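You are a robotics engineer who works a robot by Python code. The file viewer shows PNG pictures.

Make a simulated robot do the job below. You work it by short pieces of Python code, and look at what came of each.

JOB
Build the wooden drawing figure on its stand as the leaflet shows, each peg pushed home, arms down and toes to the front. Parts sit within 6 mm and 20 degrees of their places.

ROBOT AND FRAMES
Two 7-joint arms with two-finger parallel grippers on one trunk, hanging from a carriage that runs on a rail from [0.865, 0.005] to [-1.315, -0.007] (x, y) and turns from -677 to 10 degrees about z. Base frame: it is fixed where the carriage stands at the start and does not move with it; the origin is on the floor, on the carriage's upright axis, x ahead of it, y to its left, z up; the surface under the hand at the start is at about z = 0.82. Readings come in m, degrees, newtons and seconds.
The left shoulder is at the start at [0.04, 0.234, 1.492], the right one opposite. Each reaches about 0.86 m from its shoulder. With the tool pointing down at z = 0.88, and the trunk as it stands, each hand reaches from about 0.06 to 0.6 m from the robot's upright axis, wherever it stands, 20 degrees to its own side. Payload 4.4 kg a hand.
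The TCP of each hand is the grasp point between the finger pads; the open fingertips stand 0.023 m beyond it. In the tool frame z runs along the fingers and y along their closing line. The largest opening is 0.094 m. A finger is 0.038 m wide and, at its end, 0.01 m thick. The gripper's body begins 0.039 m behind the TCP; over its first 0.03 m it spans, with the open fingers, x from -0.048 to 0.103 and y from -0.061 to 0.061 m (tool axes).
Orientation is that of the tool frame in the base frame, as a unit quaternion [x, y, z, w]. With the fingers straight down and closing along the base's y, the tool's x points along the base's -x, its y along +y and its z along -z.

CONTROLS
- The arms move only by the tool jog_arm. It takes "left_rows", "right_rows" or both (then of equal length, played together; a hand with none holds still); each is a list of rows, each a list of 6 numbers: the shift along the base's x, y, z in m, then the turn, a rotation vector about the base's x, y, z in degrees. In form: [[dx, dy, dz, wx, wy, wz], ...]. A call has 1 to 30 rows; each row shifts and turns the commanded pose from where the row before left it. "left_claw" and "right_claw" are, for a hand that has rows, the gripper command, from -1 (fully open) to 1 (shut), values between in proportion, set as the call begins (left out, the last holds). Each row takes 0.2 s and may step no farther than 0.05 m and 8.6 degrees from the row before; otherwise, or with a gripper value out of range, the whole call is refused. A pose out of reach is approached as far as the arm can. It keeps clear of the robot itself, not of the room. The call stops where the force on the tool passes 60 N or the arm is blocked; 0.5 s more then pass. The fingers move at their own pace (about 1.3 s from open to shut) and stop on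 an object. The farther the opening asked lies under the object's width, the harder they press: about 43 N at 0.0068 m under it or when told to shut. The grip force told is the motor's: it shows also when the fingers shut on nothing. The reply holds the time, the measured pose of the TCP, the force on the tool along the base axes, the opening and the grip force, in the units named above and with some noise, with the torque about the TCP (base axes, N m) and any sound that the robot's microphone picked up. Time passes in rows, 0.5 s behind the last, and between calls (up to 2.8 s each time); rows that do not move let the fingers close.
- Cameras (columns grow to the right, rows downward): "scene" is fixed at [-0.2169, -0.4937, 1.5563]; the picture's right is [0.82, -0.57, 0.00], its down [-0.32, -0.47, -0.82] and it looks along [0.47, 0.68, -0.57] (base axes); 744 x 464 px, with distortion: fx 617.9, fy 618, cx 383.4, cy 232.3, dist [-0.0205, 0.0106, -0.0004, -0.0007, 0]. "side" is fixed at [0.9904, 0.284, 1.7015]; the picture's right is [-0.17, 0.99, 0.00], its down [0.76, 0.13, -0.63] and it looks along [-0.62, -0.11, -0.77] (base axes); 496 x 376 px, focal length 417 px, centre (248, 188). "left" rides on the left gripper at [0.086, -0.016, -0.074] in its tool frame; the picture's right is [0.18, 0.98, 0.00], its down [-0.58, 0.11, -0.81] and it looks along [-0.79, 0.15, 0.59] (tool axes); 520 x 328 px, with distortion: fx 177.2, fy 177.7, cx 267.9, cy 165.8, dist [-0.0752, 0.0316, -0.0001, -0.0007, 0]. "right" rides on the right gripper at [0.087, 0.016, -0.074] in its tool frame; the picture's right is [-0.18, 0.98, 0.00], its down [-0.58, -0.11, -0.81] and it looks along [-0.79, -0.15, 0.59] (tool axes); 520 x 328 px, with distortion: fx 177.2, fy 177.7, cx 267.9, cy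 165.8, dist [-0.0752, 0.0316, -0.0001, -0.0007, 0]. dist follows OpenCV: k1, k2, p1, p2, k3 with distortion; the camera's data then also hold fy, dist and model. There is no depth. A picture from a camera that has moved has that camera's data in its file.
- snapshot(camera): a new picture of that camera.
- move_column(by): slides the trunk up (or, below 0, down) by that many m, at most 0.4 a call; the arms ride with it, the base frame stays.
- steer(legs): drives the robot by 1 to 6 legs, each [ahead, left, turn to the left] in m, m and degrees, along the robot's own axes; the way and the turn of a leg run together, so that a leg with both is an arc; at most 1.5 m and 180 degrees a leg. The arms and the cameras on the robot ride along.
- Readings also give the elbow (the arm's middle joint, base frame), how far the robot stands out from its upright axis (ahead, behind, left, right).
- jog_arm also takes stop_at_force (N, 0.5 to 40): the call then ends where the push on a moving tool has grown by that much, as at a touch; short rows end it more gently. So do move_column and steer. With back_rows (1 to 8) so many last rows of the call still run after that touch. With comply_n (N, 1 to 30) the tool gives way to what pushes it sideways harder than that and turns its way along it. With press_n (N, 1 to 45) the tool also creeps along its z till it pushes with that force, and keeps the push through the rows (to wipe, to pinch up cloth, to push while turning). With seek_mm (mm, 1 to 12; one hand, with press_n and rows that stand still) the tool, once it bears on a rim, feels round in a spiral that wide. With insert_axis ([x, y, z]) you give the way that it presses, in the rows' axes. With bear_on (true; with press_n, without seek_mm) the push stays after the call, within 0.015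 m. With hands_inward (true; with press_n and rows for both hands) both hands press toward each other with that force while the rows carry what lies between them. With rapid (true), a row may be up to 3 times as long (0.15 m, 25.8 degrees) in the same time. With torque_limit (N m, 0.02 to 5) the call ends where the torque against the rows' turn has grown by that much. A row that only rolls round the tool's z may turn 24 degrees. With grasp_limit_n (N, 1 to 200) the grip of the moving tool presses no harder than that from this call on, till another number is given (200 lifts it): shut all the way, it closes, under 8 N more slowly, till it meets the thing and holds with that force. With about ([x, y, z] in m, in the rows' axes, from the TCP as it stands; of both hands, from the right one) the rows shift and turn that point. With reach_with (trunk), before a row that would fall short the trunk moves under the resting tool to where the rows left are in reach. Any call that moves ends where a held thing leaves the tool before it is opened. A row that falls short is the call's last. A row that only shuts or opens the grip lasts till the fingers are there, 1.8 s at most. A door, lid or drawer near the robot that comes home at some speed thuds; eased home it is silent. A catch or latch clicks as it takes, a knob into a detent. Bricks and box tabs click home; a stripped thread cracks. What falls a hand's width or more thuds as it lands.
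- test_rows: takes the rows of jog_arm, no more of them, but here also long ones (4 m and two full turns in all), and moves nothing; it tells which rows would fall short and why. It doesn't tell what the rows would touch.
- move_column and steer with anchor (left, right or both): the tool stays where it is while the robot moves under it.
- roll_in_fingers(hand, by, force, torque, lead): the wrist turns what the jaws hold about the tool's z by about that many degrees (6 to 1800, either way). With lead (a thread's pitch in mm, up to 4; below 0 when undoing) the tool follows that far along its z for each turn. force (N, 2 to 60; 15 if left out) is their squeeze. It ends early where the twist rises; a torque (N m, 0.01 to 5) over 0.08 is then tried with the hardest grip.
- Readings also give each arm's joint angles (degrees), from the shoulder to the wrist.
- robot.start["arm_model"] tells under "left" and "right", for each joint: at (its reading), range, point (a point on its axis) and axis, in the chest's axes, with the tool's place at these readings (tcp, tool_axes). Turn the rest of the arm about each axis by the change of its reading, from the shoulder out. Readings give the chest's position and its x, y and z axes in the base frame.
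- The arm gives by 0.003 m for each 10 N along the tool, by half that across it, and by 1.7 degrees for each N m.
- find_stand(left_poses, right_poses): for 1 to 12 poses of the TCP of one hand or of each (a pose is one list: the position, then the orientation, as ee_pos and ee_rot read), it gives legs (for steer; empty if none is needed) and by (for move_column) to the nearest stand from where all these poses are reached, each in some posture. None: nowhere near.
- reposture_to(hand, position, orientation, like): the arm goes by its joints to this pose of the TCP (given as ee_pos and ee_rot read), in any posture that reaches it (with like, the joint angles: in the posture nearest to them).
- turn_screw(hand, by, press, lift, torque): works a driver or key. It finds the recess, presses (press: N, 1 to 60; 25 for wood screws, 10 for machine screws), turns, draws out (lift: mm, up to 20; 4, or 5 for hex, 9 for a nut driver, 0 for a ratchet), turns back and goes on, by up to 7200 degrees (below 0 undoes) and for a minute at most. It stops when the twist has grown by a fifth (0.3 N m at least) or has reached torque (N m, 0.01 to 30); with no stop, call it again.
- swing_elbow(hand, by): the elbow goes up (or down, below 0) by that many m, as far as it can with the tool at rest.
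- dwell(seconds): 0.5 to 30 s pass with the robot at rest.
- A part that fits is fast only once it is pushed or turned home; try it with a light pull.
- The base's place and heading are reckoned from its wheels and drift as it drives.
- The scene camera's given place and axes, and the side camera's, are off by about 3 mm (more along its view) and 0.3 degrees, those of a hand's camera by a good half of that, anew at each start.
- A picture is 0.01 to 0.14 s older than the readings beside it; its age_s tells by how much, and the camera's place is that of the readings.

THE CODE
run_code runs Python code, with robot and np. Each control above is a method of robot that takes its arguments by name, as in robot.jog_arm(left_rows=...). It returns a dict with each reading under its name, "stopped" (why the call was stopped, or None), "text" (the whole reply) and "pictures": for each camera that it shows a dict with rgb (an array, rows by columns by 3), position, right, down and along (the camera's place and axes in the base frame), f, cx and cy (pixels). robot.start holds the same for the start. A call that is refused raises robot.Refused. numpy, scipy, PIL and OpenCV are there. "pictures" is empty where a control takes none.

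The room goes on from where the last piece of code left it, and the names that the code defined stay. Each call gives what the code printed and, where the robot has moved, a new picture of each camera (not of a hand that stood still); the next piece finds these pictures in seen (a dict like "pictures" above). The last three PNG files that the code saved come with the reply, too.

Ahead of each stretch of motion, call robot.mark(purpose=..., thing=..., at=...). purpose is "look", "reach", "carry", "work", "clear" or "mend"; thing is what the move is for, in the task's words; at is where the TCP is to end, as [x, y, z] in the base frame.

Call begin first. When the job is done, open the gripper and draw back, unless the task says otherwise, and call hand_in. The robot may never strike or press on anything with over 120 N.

Request:
begin()

```text
The code runs in /workdir/runs/start0.
time_s: 0.0
left_ee_pos: [0.3499, 0.495, 1.1048]
left_ee_rot: [0.0, 1.0, 0.0, 0.001]
left_contact_force: [0.1, -0.2, 0.1]
left_ft_torque: [0.0, 0.0, 0.01]
left_grip_width: 0.0941
left_gripper_force: 0.1
left_joint angles: [-10.5, 47.4, 9.0, 108.1, 48.7, -98.3, 7.4]
left_elbow: [0.0253, 0.5113, 1.2412]
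right_ee_pos: [0.5663, 0.0554, 1.1601]
right_ee_rot: [0.0, 1.0, 0.0, 0.0]
right_contact_force: [0.4, -0.5, 0.9]
right_ft_torque: [0.02, -0.02, 0.0]
right_grip_width: 0.0938
right_gripper_force: 0.0
right_joint angles: [53.7, -3.3, -55.9, 64.8, 41.2, -100.5, 51.8]
right_elbow: [0.3482, -0.1851, 1.2853]
trunk travel left (down, up): [-0.629, 0.141]
robot x, y, heading: [0.0025, 0.0035, 0.0]
stands out: [0.621, 0.094, 0.588, 0.3]
chest position: [-0.0001, 0.0005, 1.492]
chest axes: [[1.0, 0.0, 0.0], [0.0, 1.0, 0.0], [0.0, 0.0, 1.0]]
at 0 s; pictures: scene, right, left, side
```

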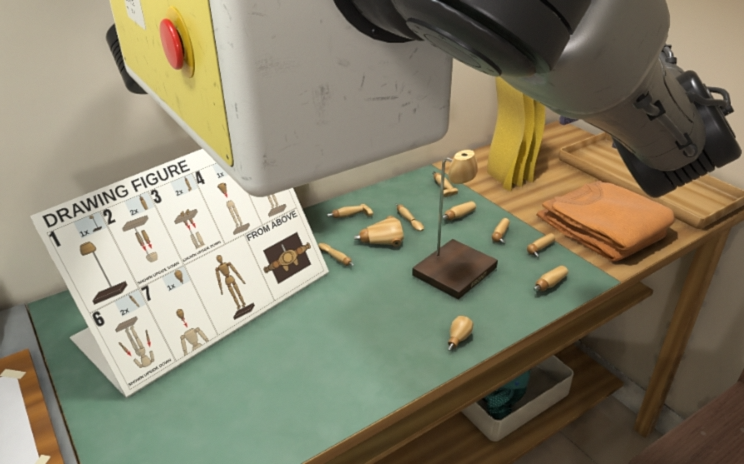

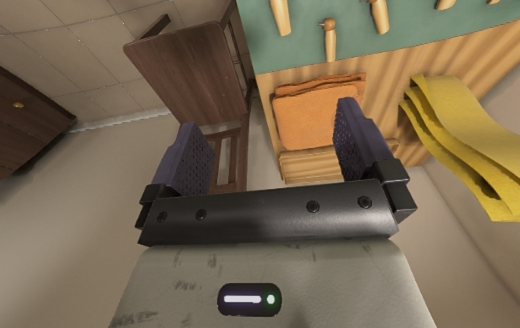

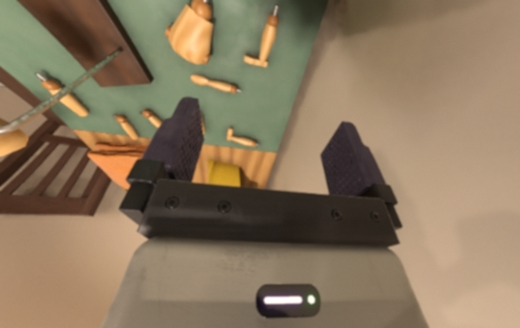

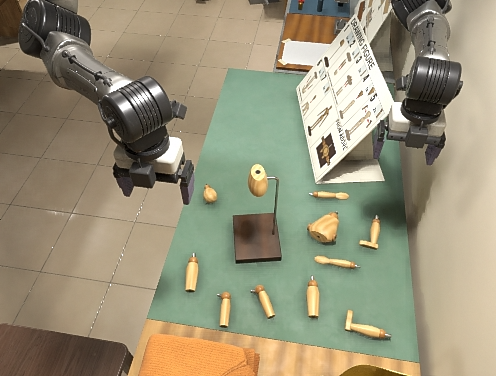

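```python
from PIL import Image
import cv2, os
print(robot.start.keys())
P=robot.start['pictures']
for k,v in P.items():
    print(k,{a:(b if a!='rgb' else b.shape) for a,b in v.items()})
print(robot.start['arm_model'])
def crop(img,box,s,name):
    x0,y0,x1,y1=box
    im=Image.fromarray(np.clip(img,0,255).astype(np.uint8)).crop(box).resize((int((x1-x0)*s),int((y1-y0)*s)),Image.BICUBIC)
    im.save(name)
crop(P['scene']['rgb'],(20,130,340,410),4,'a.png')
crop(P['scene']['rgb'],(300,130,600,370),4,'b.png')
crop(P['side']['rgb'],(170,140,410,350),5,'c.png')
print(os.listdir('.'))
```

```text
dict_keys(['stopped', 'text', 'time_s', 'left_ee_pos', 'left_ee_rot', 'left_contact_force', 'left_ft_torque', 'left_grip_width', 'left_gripper_force', 'left_joint angles', 'left_elbow', 'right_ee_pos', 'right_ee_rot', 'right_contact_force', 'right_ft_torque', 'right_grip_width', 'right_gripper_force', 'right_joint angles', 'right_elbow', 'trunk travel left (down, up)', 'robot x, y, heading', 'stands out', 'chest position', 'chest axes', 'pictures', 'arm_model'])
scene {'position': array([-0.2169, -0.4937,  1.5563]), 'right': array([ 0.8229, -0.5682,  0.    ]), 'down': array([-0.3211, -0.465 , -0.825 ]), 'along': array([ 0.4688,  0.6789, -0.5651]), 'f': 617.9, 'cx': 383.4, 'cy': 232.3, 'fy': 618.0, 'dist': array([-0.0205,  0.0106, -0.0004, -0.0007,  0.    ]), 'model': 'radial', 'age_s': 0.062, 'rgb': (464, 744, 3)}
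right {'position': array([0.4807, 0.0714, 1.235 ]), 'right': array([ 0.1841,  0.9829, -0.0018]), 'down': array([ 0.5822, -0.1075,  0.8059]), 'along': array([ 0.7919, -0.1494, -0.592 ]), 'f': 177.2, 'cx': 267.9, 'cy': 165.8, 'fy': 177.7, 'dist': array([-0.0752,  0.0316, -0.0001, -0.0007,  0.    ]), 'model': 'radial', 'age_s': 0.02, 'rgb': (328, 520, 3)}
left {'position': array([0.262 , 0.4778, 1.1788]), 'right': array([-0.1859,  0.9826, -0.    ]), 'down': array([0.5807, 0.1099, 0.8067]), 'along': array([ 0.7926,  0.1499, -0.591 ]), 'f': 177.2, 'cx': 267.9, 'cy': 165.8, 'fy': 177.7, 'dist': array([-0.0752,  0.0316, -0.0001, -0.0007,  0.    ]), 'model': 'radial', 'age_s': 0.03, 'rgb': (328, 520, 3)}
side {'position': array([0.9904, 0.284 , 1.7015]), 'right': array([-0.1689,  0.9856,  0.    ]), 'down': array([ 0.7633,  0.1308, -0.6326]), 'along': array([-0.6235, -0.1069, -0.7745]), 'f': 417.0, 'cx': 248.0, 'cy': 188.0, 'age_s': 0.121, 'rgb': (376, 496, 3)}
{'left': {'at': [-10.49, 47.35, 9.03, 108.09, 48.65, -98.28, 7.41], 'range': [[-66.0, 170.0], [-23.0, 147.0], [-147.0, 147.0], [2.0, 144.0], [-164.0, 164.0], [-115.0, 115.0], [-172.0, 172.0]], 'point': [[0.04, 0.1614, 0.0], [0.04, 0.2343, 0.0], [0.0261, 0.317, -0.0748], [0.0249, 0.5131, -0.2515], [0.133, 0.5228, -0.257], [0.3503, 0.4946, -0.2251], [0.3503, 0.4946, -0.2801]], 'axis': [[0.0, -1.0, 0.0], [0.9833, 0.0, -0.182], [0.1233, -0.7356, 0.6661], [0.0221, -0.6691, -0.7429], [-0.9814, 0.1274, -0.1439], [-0.1288, -0.9917, 0.0], [0.0, 0.0, 1.0]], 'slides': [False, False, False, False, False, False, False], 'tcp': [0.3502, 0.4946, -0.3871], 'tool_axes': [[-1.0, -0.0002, 0.0], [-0.0002, 1.0, 0.0], [0.0, 0.0, -1.0]]}, 'right': {'at': [53.66, -3.35, -55.9, 64.83, 41.18, -100.55, 51.84], 'range': [[-66.0, 170.0], [-23.0, 147.0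], [-147.0, 147.0], [2.0, 144.0], [-164.0, 164.0], [-115.0, 115.0], [-172.0, 172.0]], 'point': [[0.04, -0.1614, 0.0], [0.04, -0.2344, 0.0], [0.1303, -0.2278, -0.0664], [0.3503, -0.1866, -0.2065], [0.4325, -0.1155, -0.2105], [0.5669, 0.0556, -0.17], [0.5669, 0.0556, -0.225]], 'axis': [[0.0, -1.0, 0.0], [-0.5925, 0.0, -0.8055], [0.8042, 0.0584, -0.5915], [0.517, -0.5596, 0.6477], [0.6074, 0.773, 0.1831], [0.7863, -0.6179, 0.0004], [0.0004, -0.0002, -1.0]], 'slides': [False, False, False, False, False, False, False], 'tcp': [0.567, 0.0556, -0.332], 'tool_axes': [[-1.0, 0.0, -0.0004], [0.0, 1.0, -0.0002], [0.0004, -0.0002, -1.0]]}}
['now.json', '.link', '.new', 'a.png', '.mark', 'c.png', '.shown', 'printed.txt', 'pics', 'b.png']
at 0 s; pictures: a.png, b.png, c.png
```

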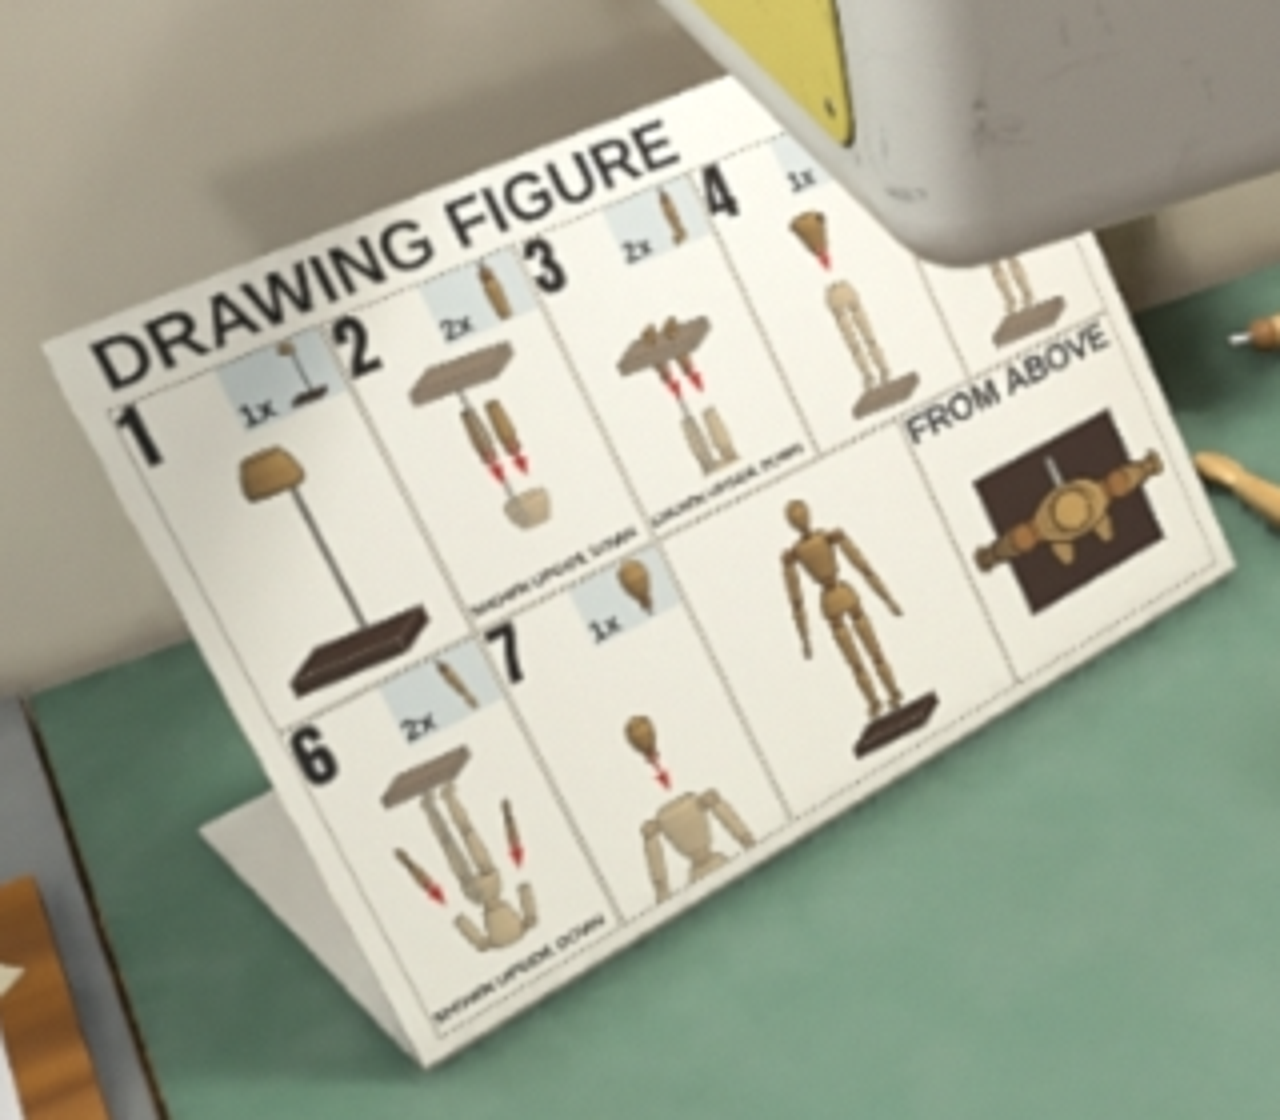

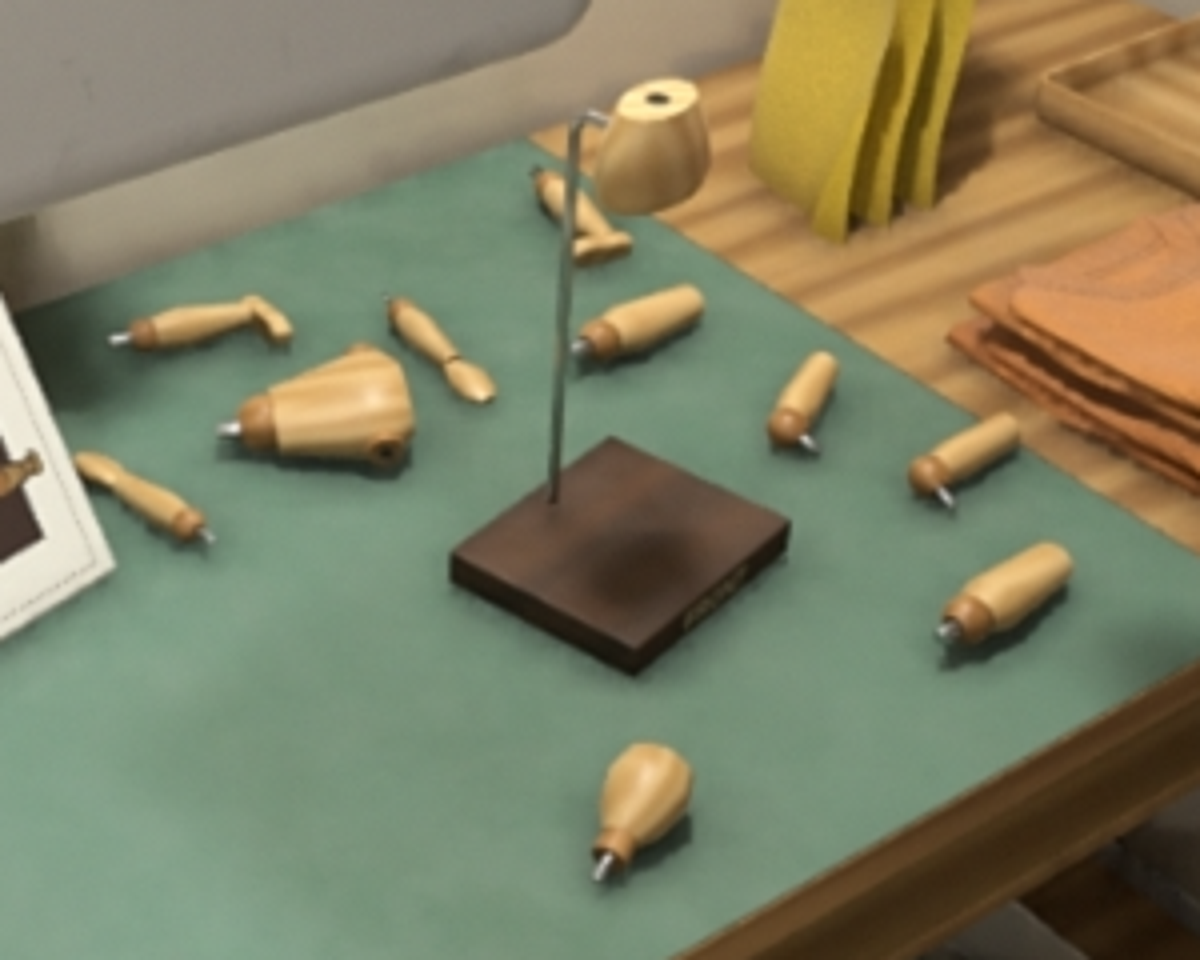

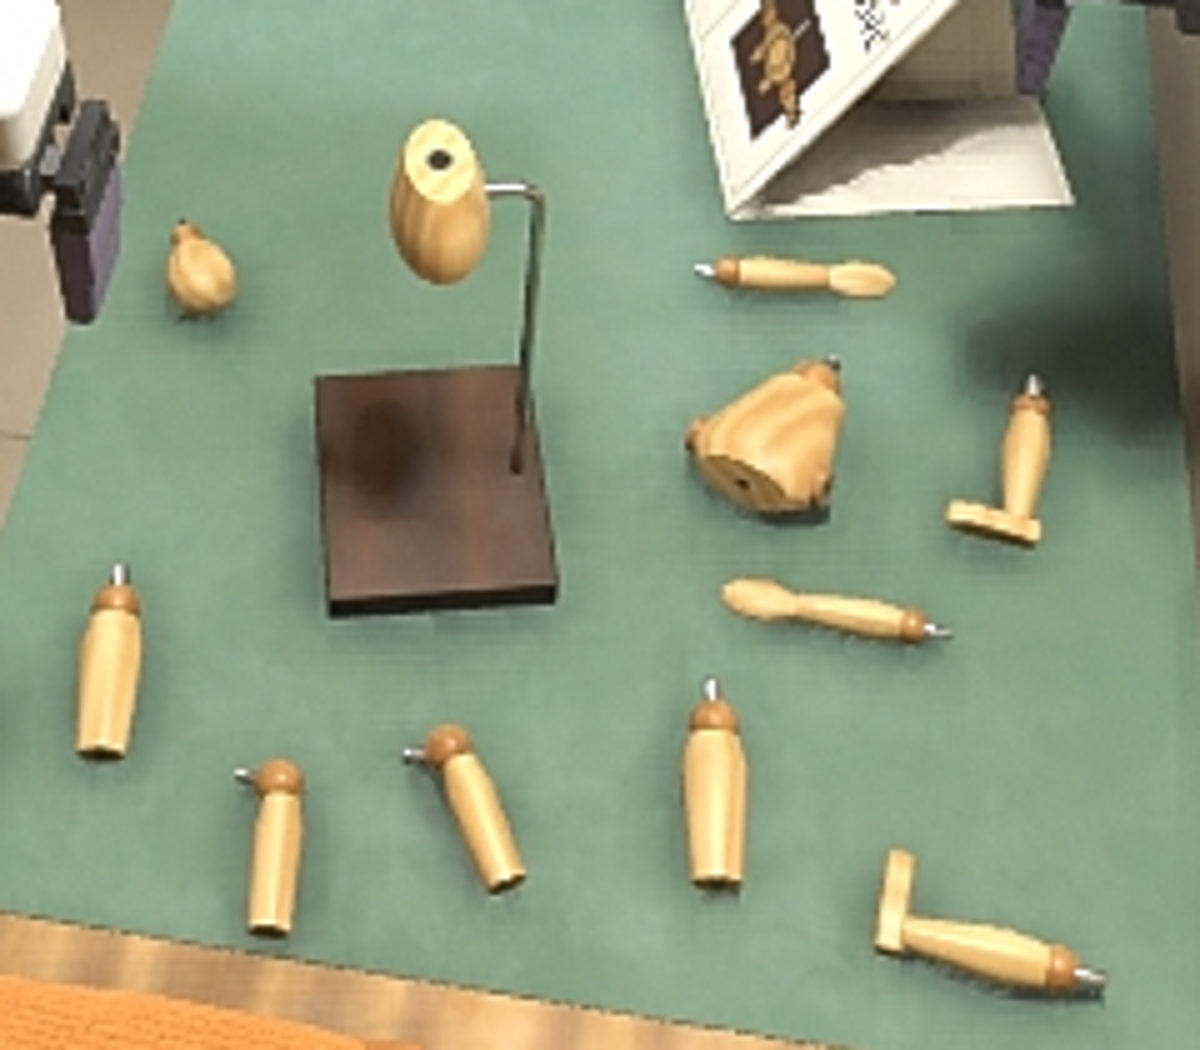

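```python
import time
from scipy.spatial.transform import Rotation as Rot
def snap(cam,n=1):
    ims=[]
    for i in range(n):
        r=robot.snapshot(camera=cam)
        p=r['pictures'][cam]
        ims.append(p['rgb'].astype(np.float32))
    p=dict(p); p['rgb']=np.mean(ims,0); p['all']=ims
    return p
t=time.time()
r=robot.snapshot(camera='scene'); print(r['text'], r.keys())
S0=snap('scene',6); D0=snap('side',6); L0=snap('left',4); R0=snap('right',4)
print(time.time()-t)
r=robot.snapshot(camera='scene'); print(r['text'])
print(np.std(S0['all'],0).mean(),np.std(D0['all'],0).mean())
crop(D0['rgb'],(280,0,410,190),6,'a.png')
crop(L0['rgb'],(0,0,340,200),4,'b.png')
crop(R0['rgb'],(230,0,520,120),4,'c.png')
```

```text
taken dict_keys(['stopped', 'text', 'taken', 'pictures'])
8.414349555969238
taken
0.679409 0.696886
at 0 s; pictures: a.png, b.png, c.png
```

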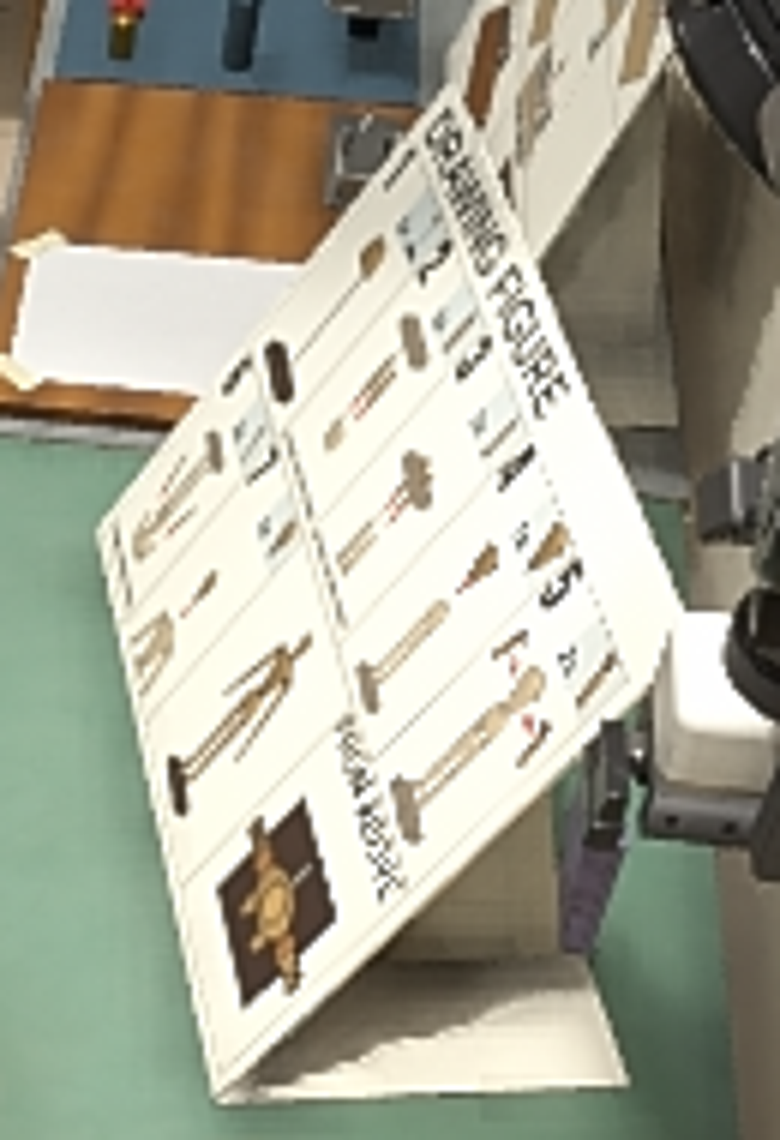

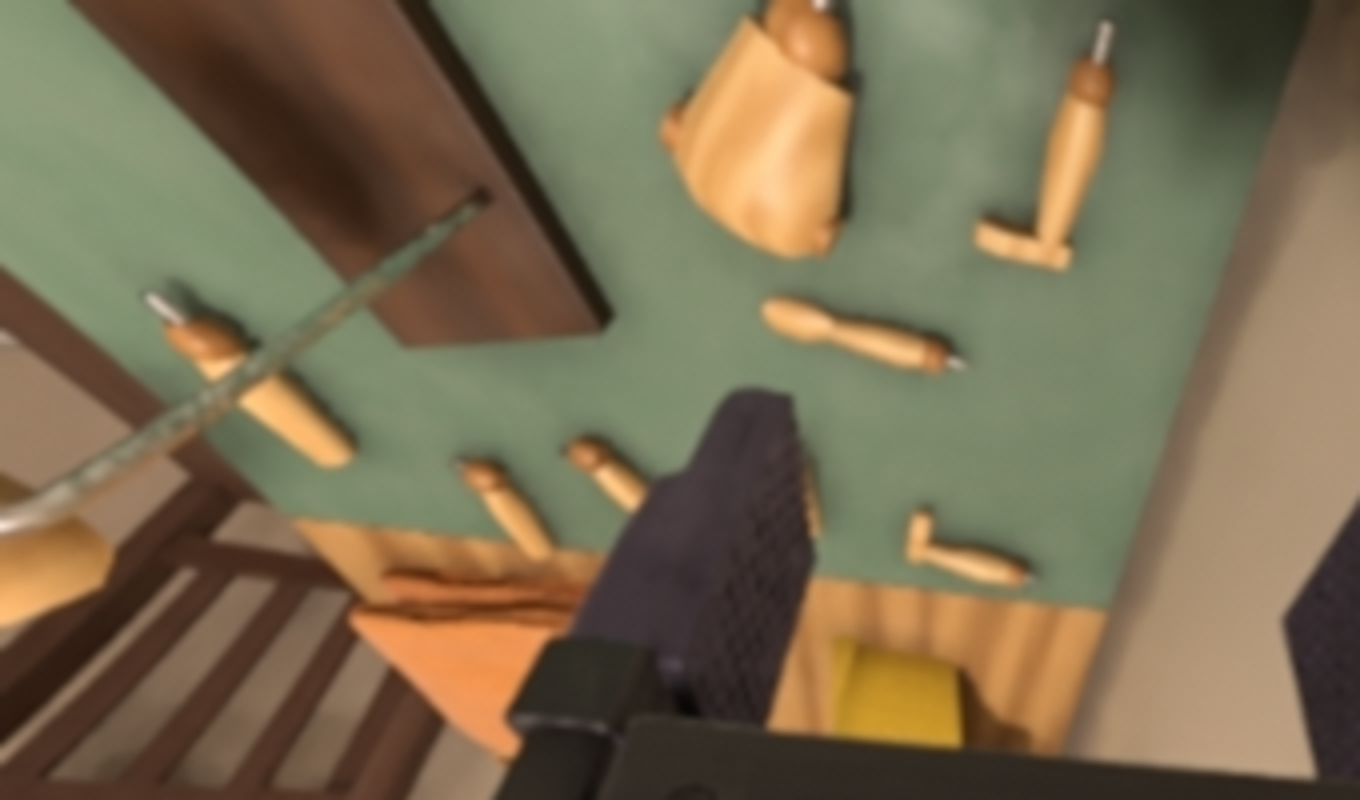

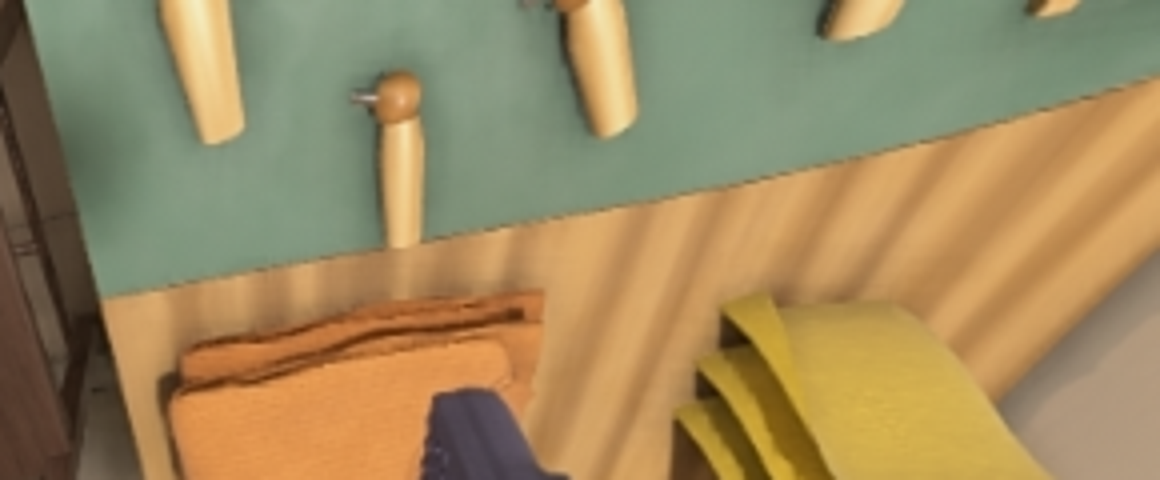

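```python
from PIL import ImageDraw
def camR(p):
    M=np.array([p['right'],p['down'],p['along']],float).T
    U,_,Vt=np.linalg.svd(M); return U@Vt
def camK(p):
    return np.array([[p['f'],0,p['cx']],[0,p.get('fy',p['f']),p['cy']],[0,0,1.]]), np.array(p.get('dist',np.zeros(5)),float)
def proj(p,X):
    X=np.atleast_2d(np.array(X,float)); c=(X-p['position'])@camR(p)
    K,d=camK(p); x=c[:,0]/c[:,2]; y=c[:,1]/c[:,2]; r2=x*x+y*y
    rad=1+d[0]*r2+d[1]*r2**2+d[4]*r2**3
    xd=x*rad+2*d[2]*x*y+d[3]*(r2+2*x*x); yd=y*rad+d[2]*(r2+2*y*y)+2*d[3]*x*y
    return np.c_[K[0,0]*xd+K[0,2],K[1,1]*yd+K[1,2]]
def ray(p,uv):
    K,d=camK(p)
    n=cv2.undistortPointsIter(np.array(uv,float).reshape(-1,1,2),K,d,None,None,(cv2.TERM_CRITERIA_COUNT|cv2.TERM_CRITERIA_EPS,100,1e-9)).reshape(-1,2) if hasattr(cv2,'undistortPointsIter') else cv2.undistortPoints(np.array(uv,float).reshape(-1,1,2),K,d).reshape(-1,2)
    v=np.c_[n,np.ones(len(n))]@camR(p).T
    v/=np.linalg.norm(v,axis=1,keepdims=True)
    return v[0] if np.ndim(uv)==1 else v
def onz(p,uv,z):
    v=ray(p,uv); return p['position']+v*(z-p['position'][2])/v[2]
def tri(*obs):
    A=np.zeros((3,3)); b=np.zeros(3)
    for p,uv in obs:
        v=ray(p,uv); M=np.eye(3)-np.outer(v,v); A+=M; b+=M@p['position']
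    X=np.linalg.solve(A,b)
    return X,[np.round(proj(p,X)[0]-uv,2) for p,uv in obs]
# continuous pixel coords: pixel i spans [i,i+1)
def gcrop(p,box,s,name=None,pts=None,step=10,lines=None,gamma=1.0):
    img=p['rgb'] if isinstance(p,dict) else p
    x0,y0,x1,y1=[int(b) for b in box]
    img=255*(np.clip(img,0,255)/255.)**gamma
    im=Image.fromarray(np.clip(img+0.5,0,255).astype(np.uint8)).crop((x0,y0,x1,y1)).resize((int((x1-x0)*s),int((y1-y0)*s)),Image.BICUBIC)
    d=ImageDraw.Draw(im)
    if step:
        for x in range((x0//step+1)*step,x1,step):
            d.line([((x-x0)*s,0),((x-x0)*s,8)],fill=(255,255,0)); d.text(((x-x0)*s-8,9),str(x),fill=(255,255,0))
            for y in range((y0//step+1)*step,y1,step):
                d.ellipse([(x-x0)*s-1,(y-y0)*s-1,(x-x0)*s+1,(y-y0)*s+1],fill=(0,0,255))
        for y in range((y0//step+1)*step,y1,step):
            d.line([(0,(y-y0)*s),(8,(y-y0)*s)],fill=(255,255,0)); d.text((10,(y-y0)*s-5),str(y),fill=(255,255,0))
    if pts is not None:
        for u,v in pts:
            X=(u-x0)*s;Y=(v-y0)*s
            d.line([(X-5,Y),(X+5,Y)],fill=(255,0,0)); d.line([(X,Y-5),(X,Y+5)],fill=(255,0,0))
    if lines is not None:
        for L in lines:
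            d.line([((u-x0)*s,(v-y0)*s) for u,v in L],fill=(255,0,255))
    if name: im.save(name)
    return im
np.set_printoptions(precision=4,suppress=True,linewidth=160)
gcrop(S0,(400,140,510,310),7,'a.png')
gcrop(D0,(220,155,300,270),10,'b.png')
```

```text
at 0 s; pictures: a.png, b.png
```

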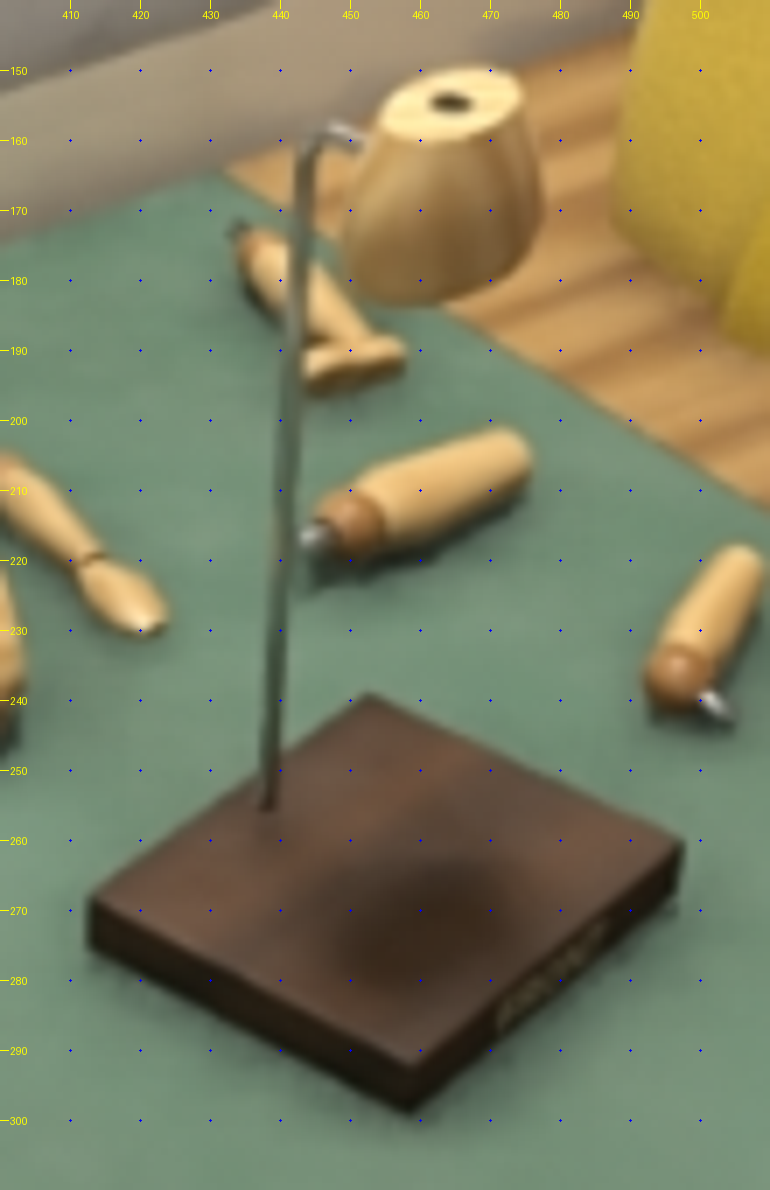

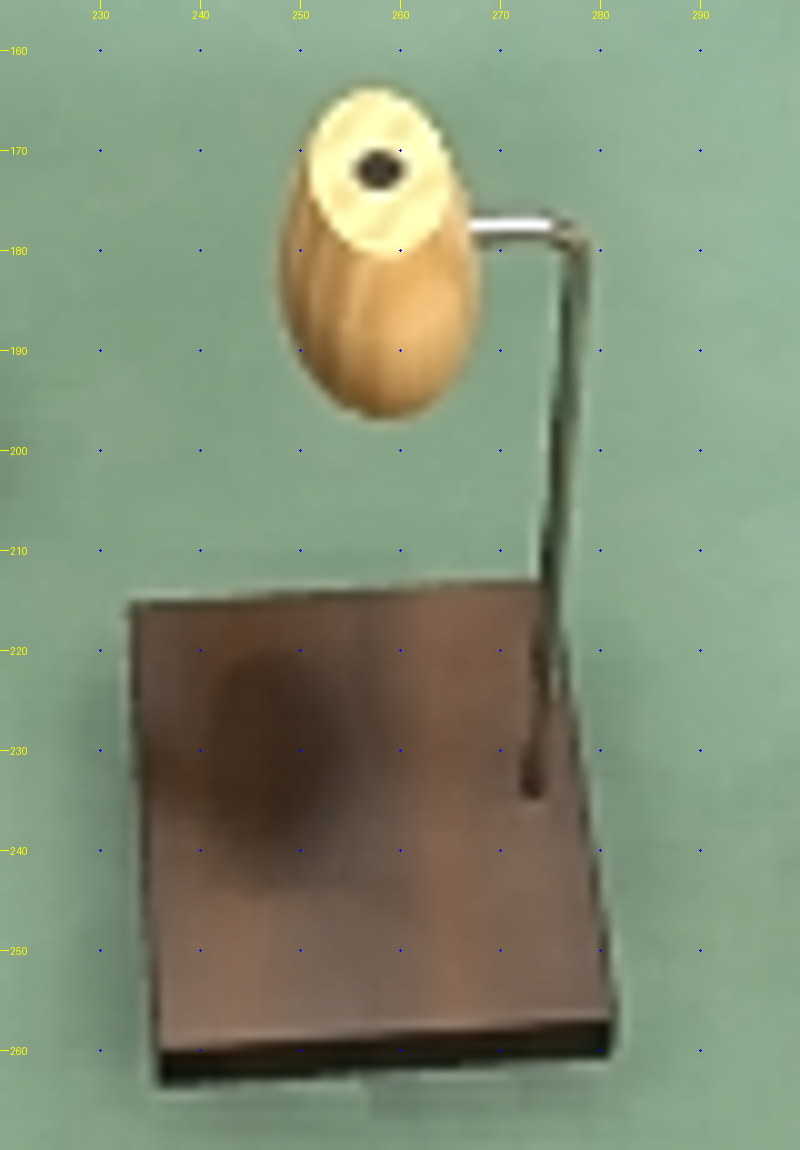

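```python
pairs={
'hole':((464.3,154.6),(257.9,171.9)),
'c_fl(-x,-y)':((458.7,292.2),(233.0,215.2)),
'c_fr(+x,-y)':((497.8,260.2),(235.7,259.8)),
'c_br(+x,+y)':((452.6,238.8),(281.6,256.7)),
'c_bl(-x,+y)':((412.3,268.3),(275.2,212.6)),
'rodfoot':((438.2,255.2),(273.2,234.0)),
}
for k,(a,b) in pairs.items():
    print(k,tri((S0,a),(D0,b)))
gcrop(S0,(310,160,490,280),7,'a.png')
gcrop(S0,(430,205,580,360),7,'b.png')
gcrop(D0,(300,180,400,345),7,'c.png')
```

```text
hole (array([0.4361, 0.2088, 1.0681]), [array([-0.33, -0.18]), array([-0.27,  0.18])])
c_fl(-x,-y) (array([0.3864, 0.1407, 0.8325]), [array([-0.52, -0.23]), array([-0.35,  0.19])])
c_fr(+x,-y) (array([0.5119, 0.1715, 0.8324]), [array([-0.56, -0.22]), array([-0.44,  0.22])])
c_br(+x,+y) (array([0.4858, 0.2772, 0.8329]), [array([-0.55, -0.27]), array([-0.46,  0.27])])
c_bl(-x,+y) (array([0.3599, 0.2459, 0.8321]), [array([-0.47, -0.26]), array([-0.34,  0.21])])
rodfoot (array([0.426 , 0.2494, 0.8332]), [array([-0.47, -0.24]), array([-0.36,  0.21])])
at 0 s; pictures: a.png, b.png, c.png
```

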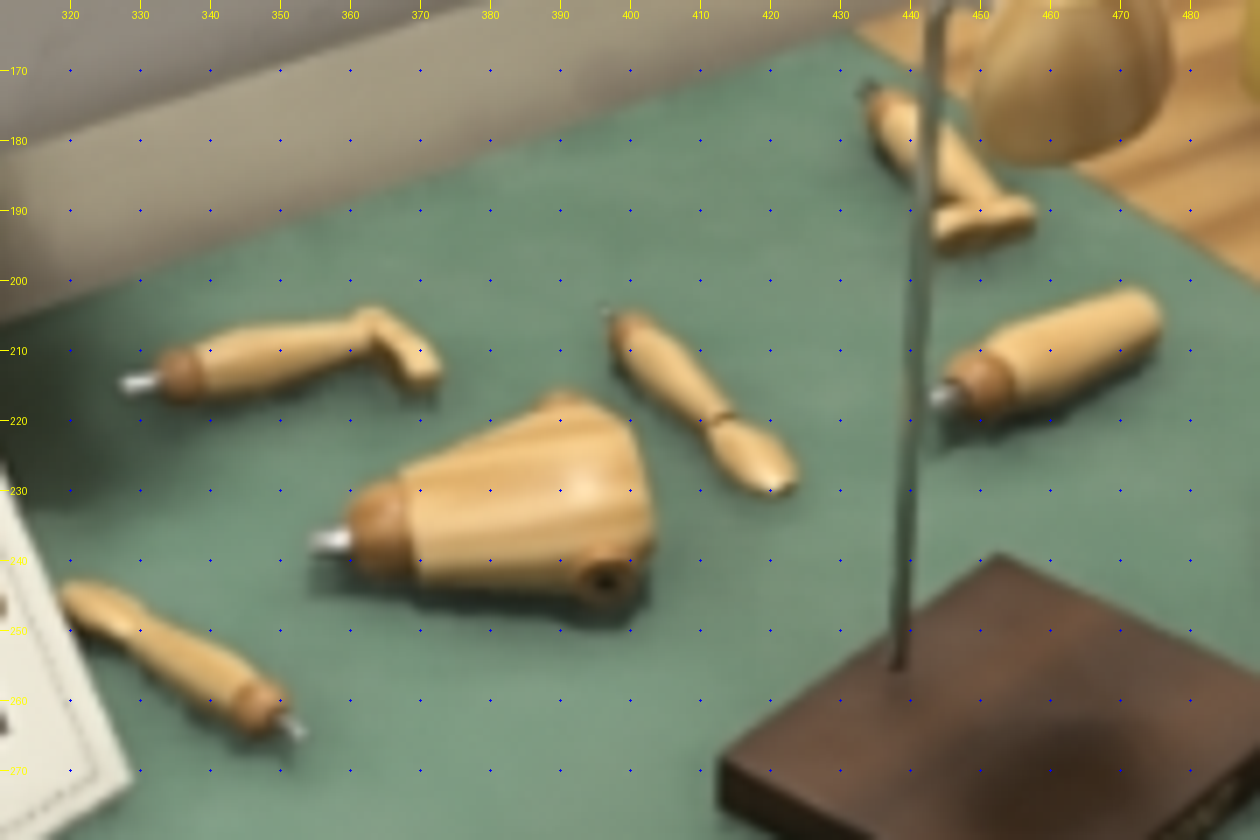

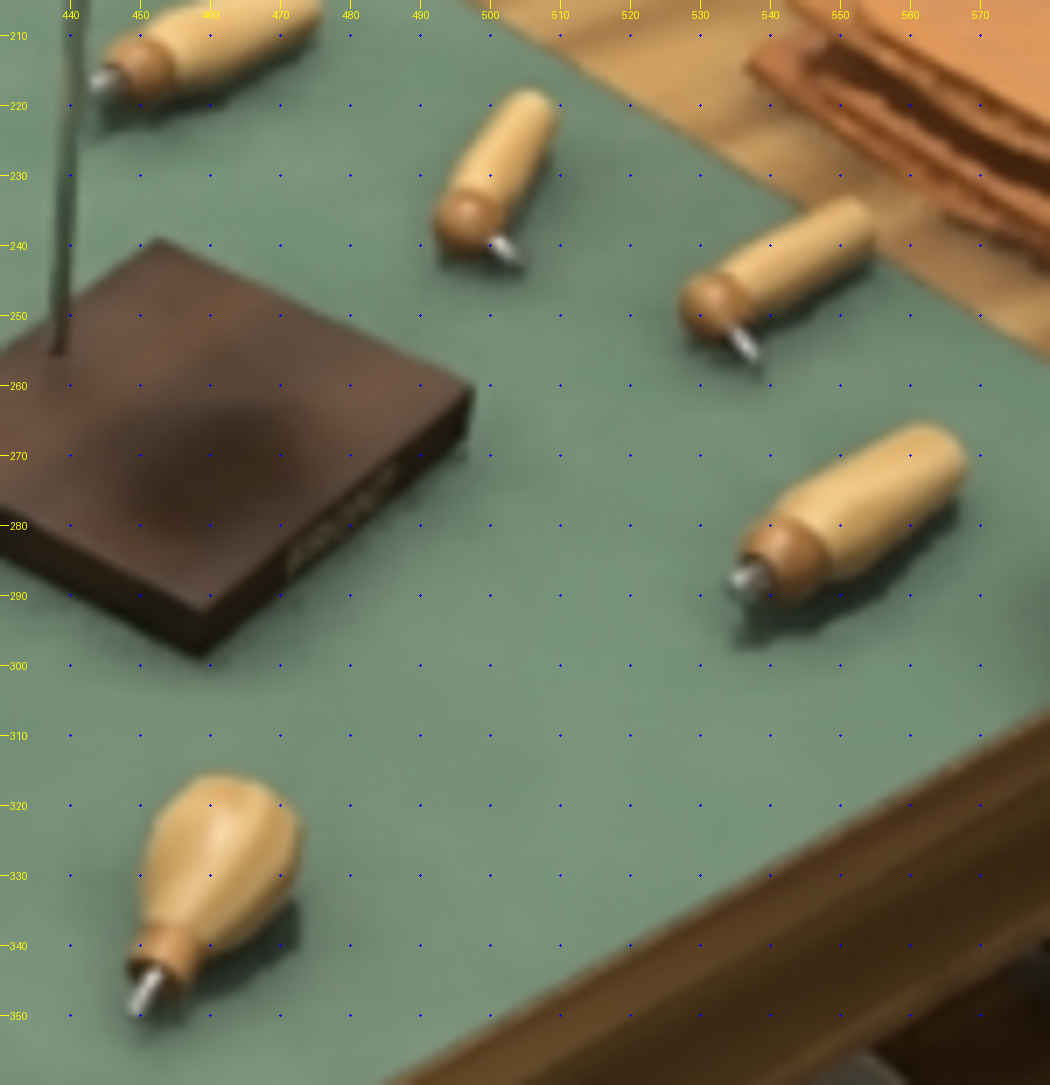

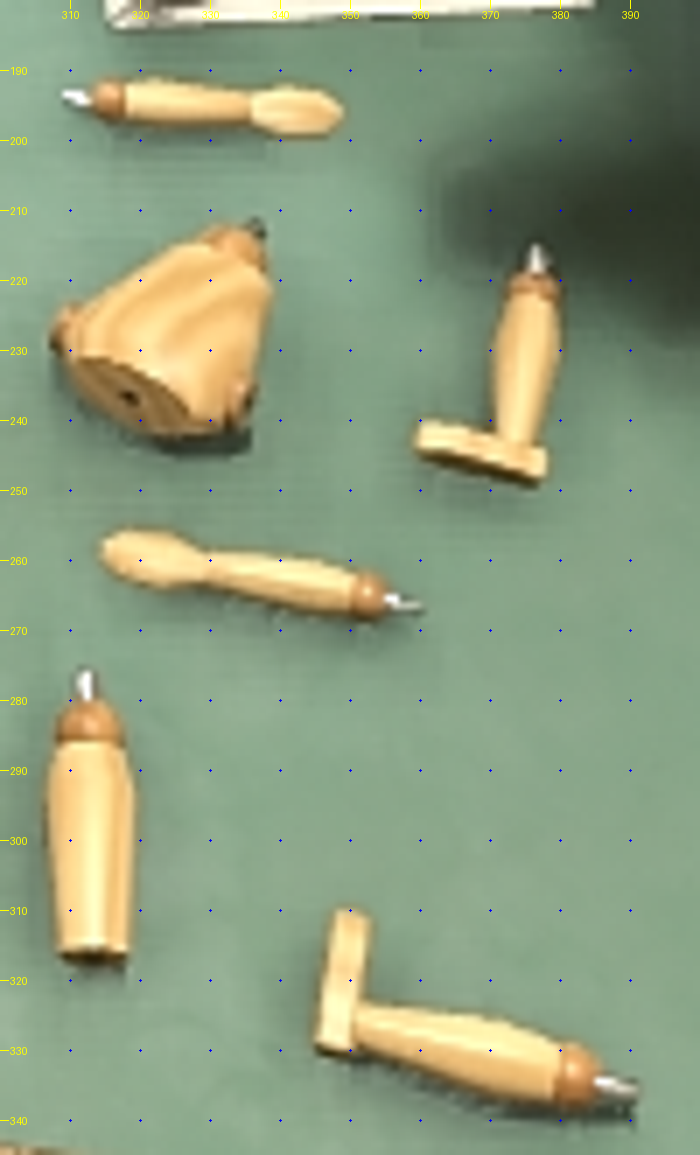

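```python
gcrop(D0,(175,175,290,335),7,'a.png')
# rectify leaflet
src=np.float32([[20+42/4,130+340/4],[20+1237/4,130+568/4],[20+427/4,130+1068/4]])
TL,_=tri((S0,(30.5,215)),(D0,(280+452/6,80/6))); BR,e=tri((S0,(329.2,272)),(D0,(280+217/6,1100/6))); BL,e2=tri((S0,(126.7,397)),(D0,(280+95/6,535/6)))
print(TL,BR,BL,_,e,e2)
TR=TL+BR-BL
W,H=1500,int(1500*np.linalg.norm(TL-BL)/np.linalg.norm(BR-BL))
uu,vv=np.meshgrid(np.linspace(0,1,W),np.linspace(0,1,H))
X=TL+uu.reshape(-1,1)*(TR-TL)+vv.reshape(-1,1)*(BL-TL)
for p,n in((S0,'b.png'),(D0,'c.png')):
    q=proj(p,X).reshape(H,W,2).astype(np.float32)-0.5
    Image.fromarray(np.clip(cv2.remap(p['rgb'],q[...,0],q[...,1],cv2.INTER_CUBIC),0,255).astype(np.uint8)).save(n)
```

```text
[-0.2116  0.3964  1.0816] [0.2321 0.3436 0.8176] [-0.1789  0.2496  0.8164] [array([0.38, 0.39]), array([ 0.15, -0.23])] [array([-0.7 , -0.48]), array([-0.48,  0.36])] [array([0.72, 0.53]), array([ 0.29, -0.29])]
at 0 s; pictures: a.png, b.png, c.png
```

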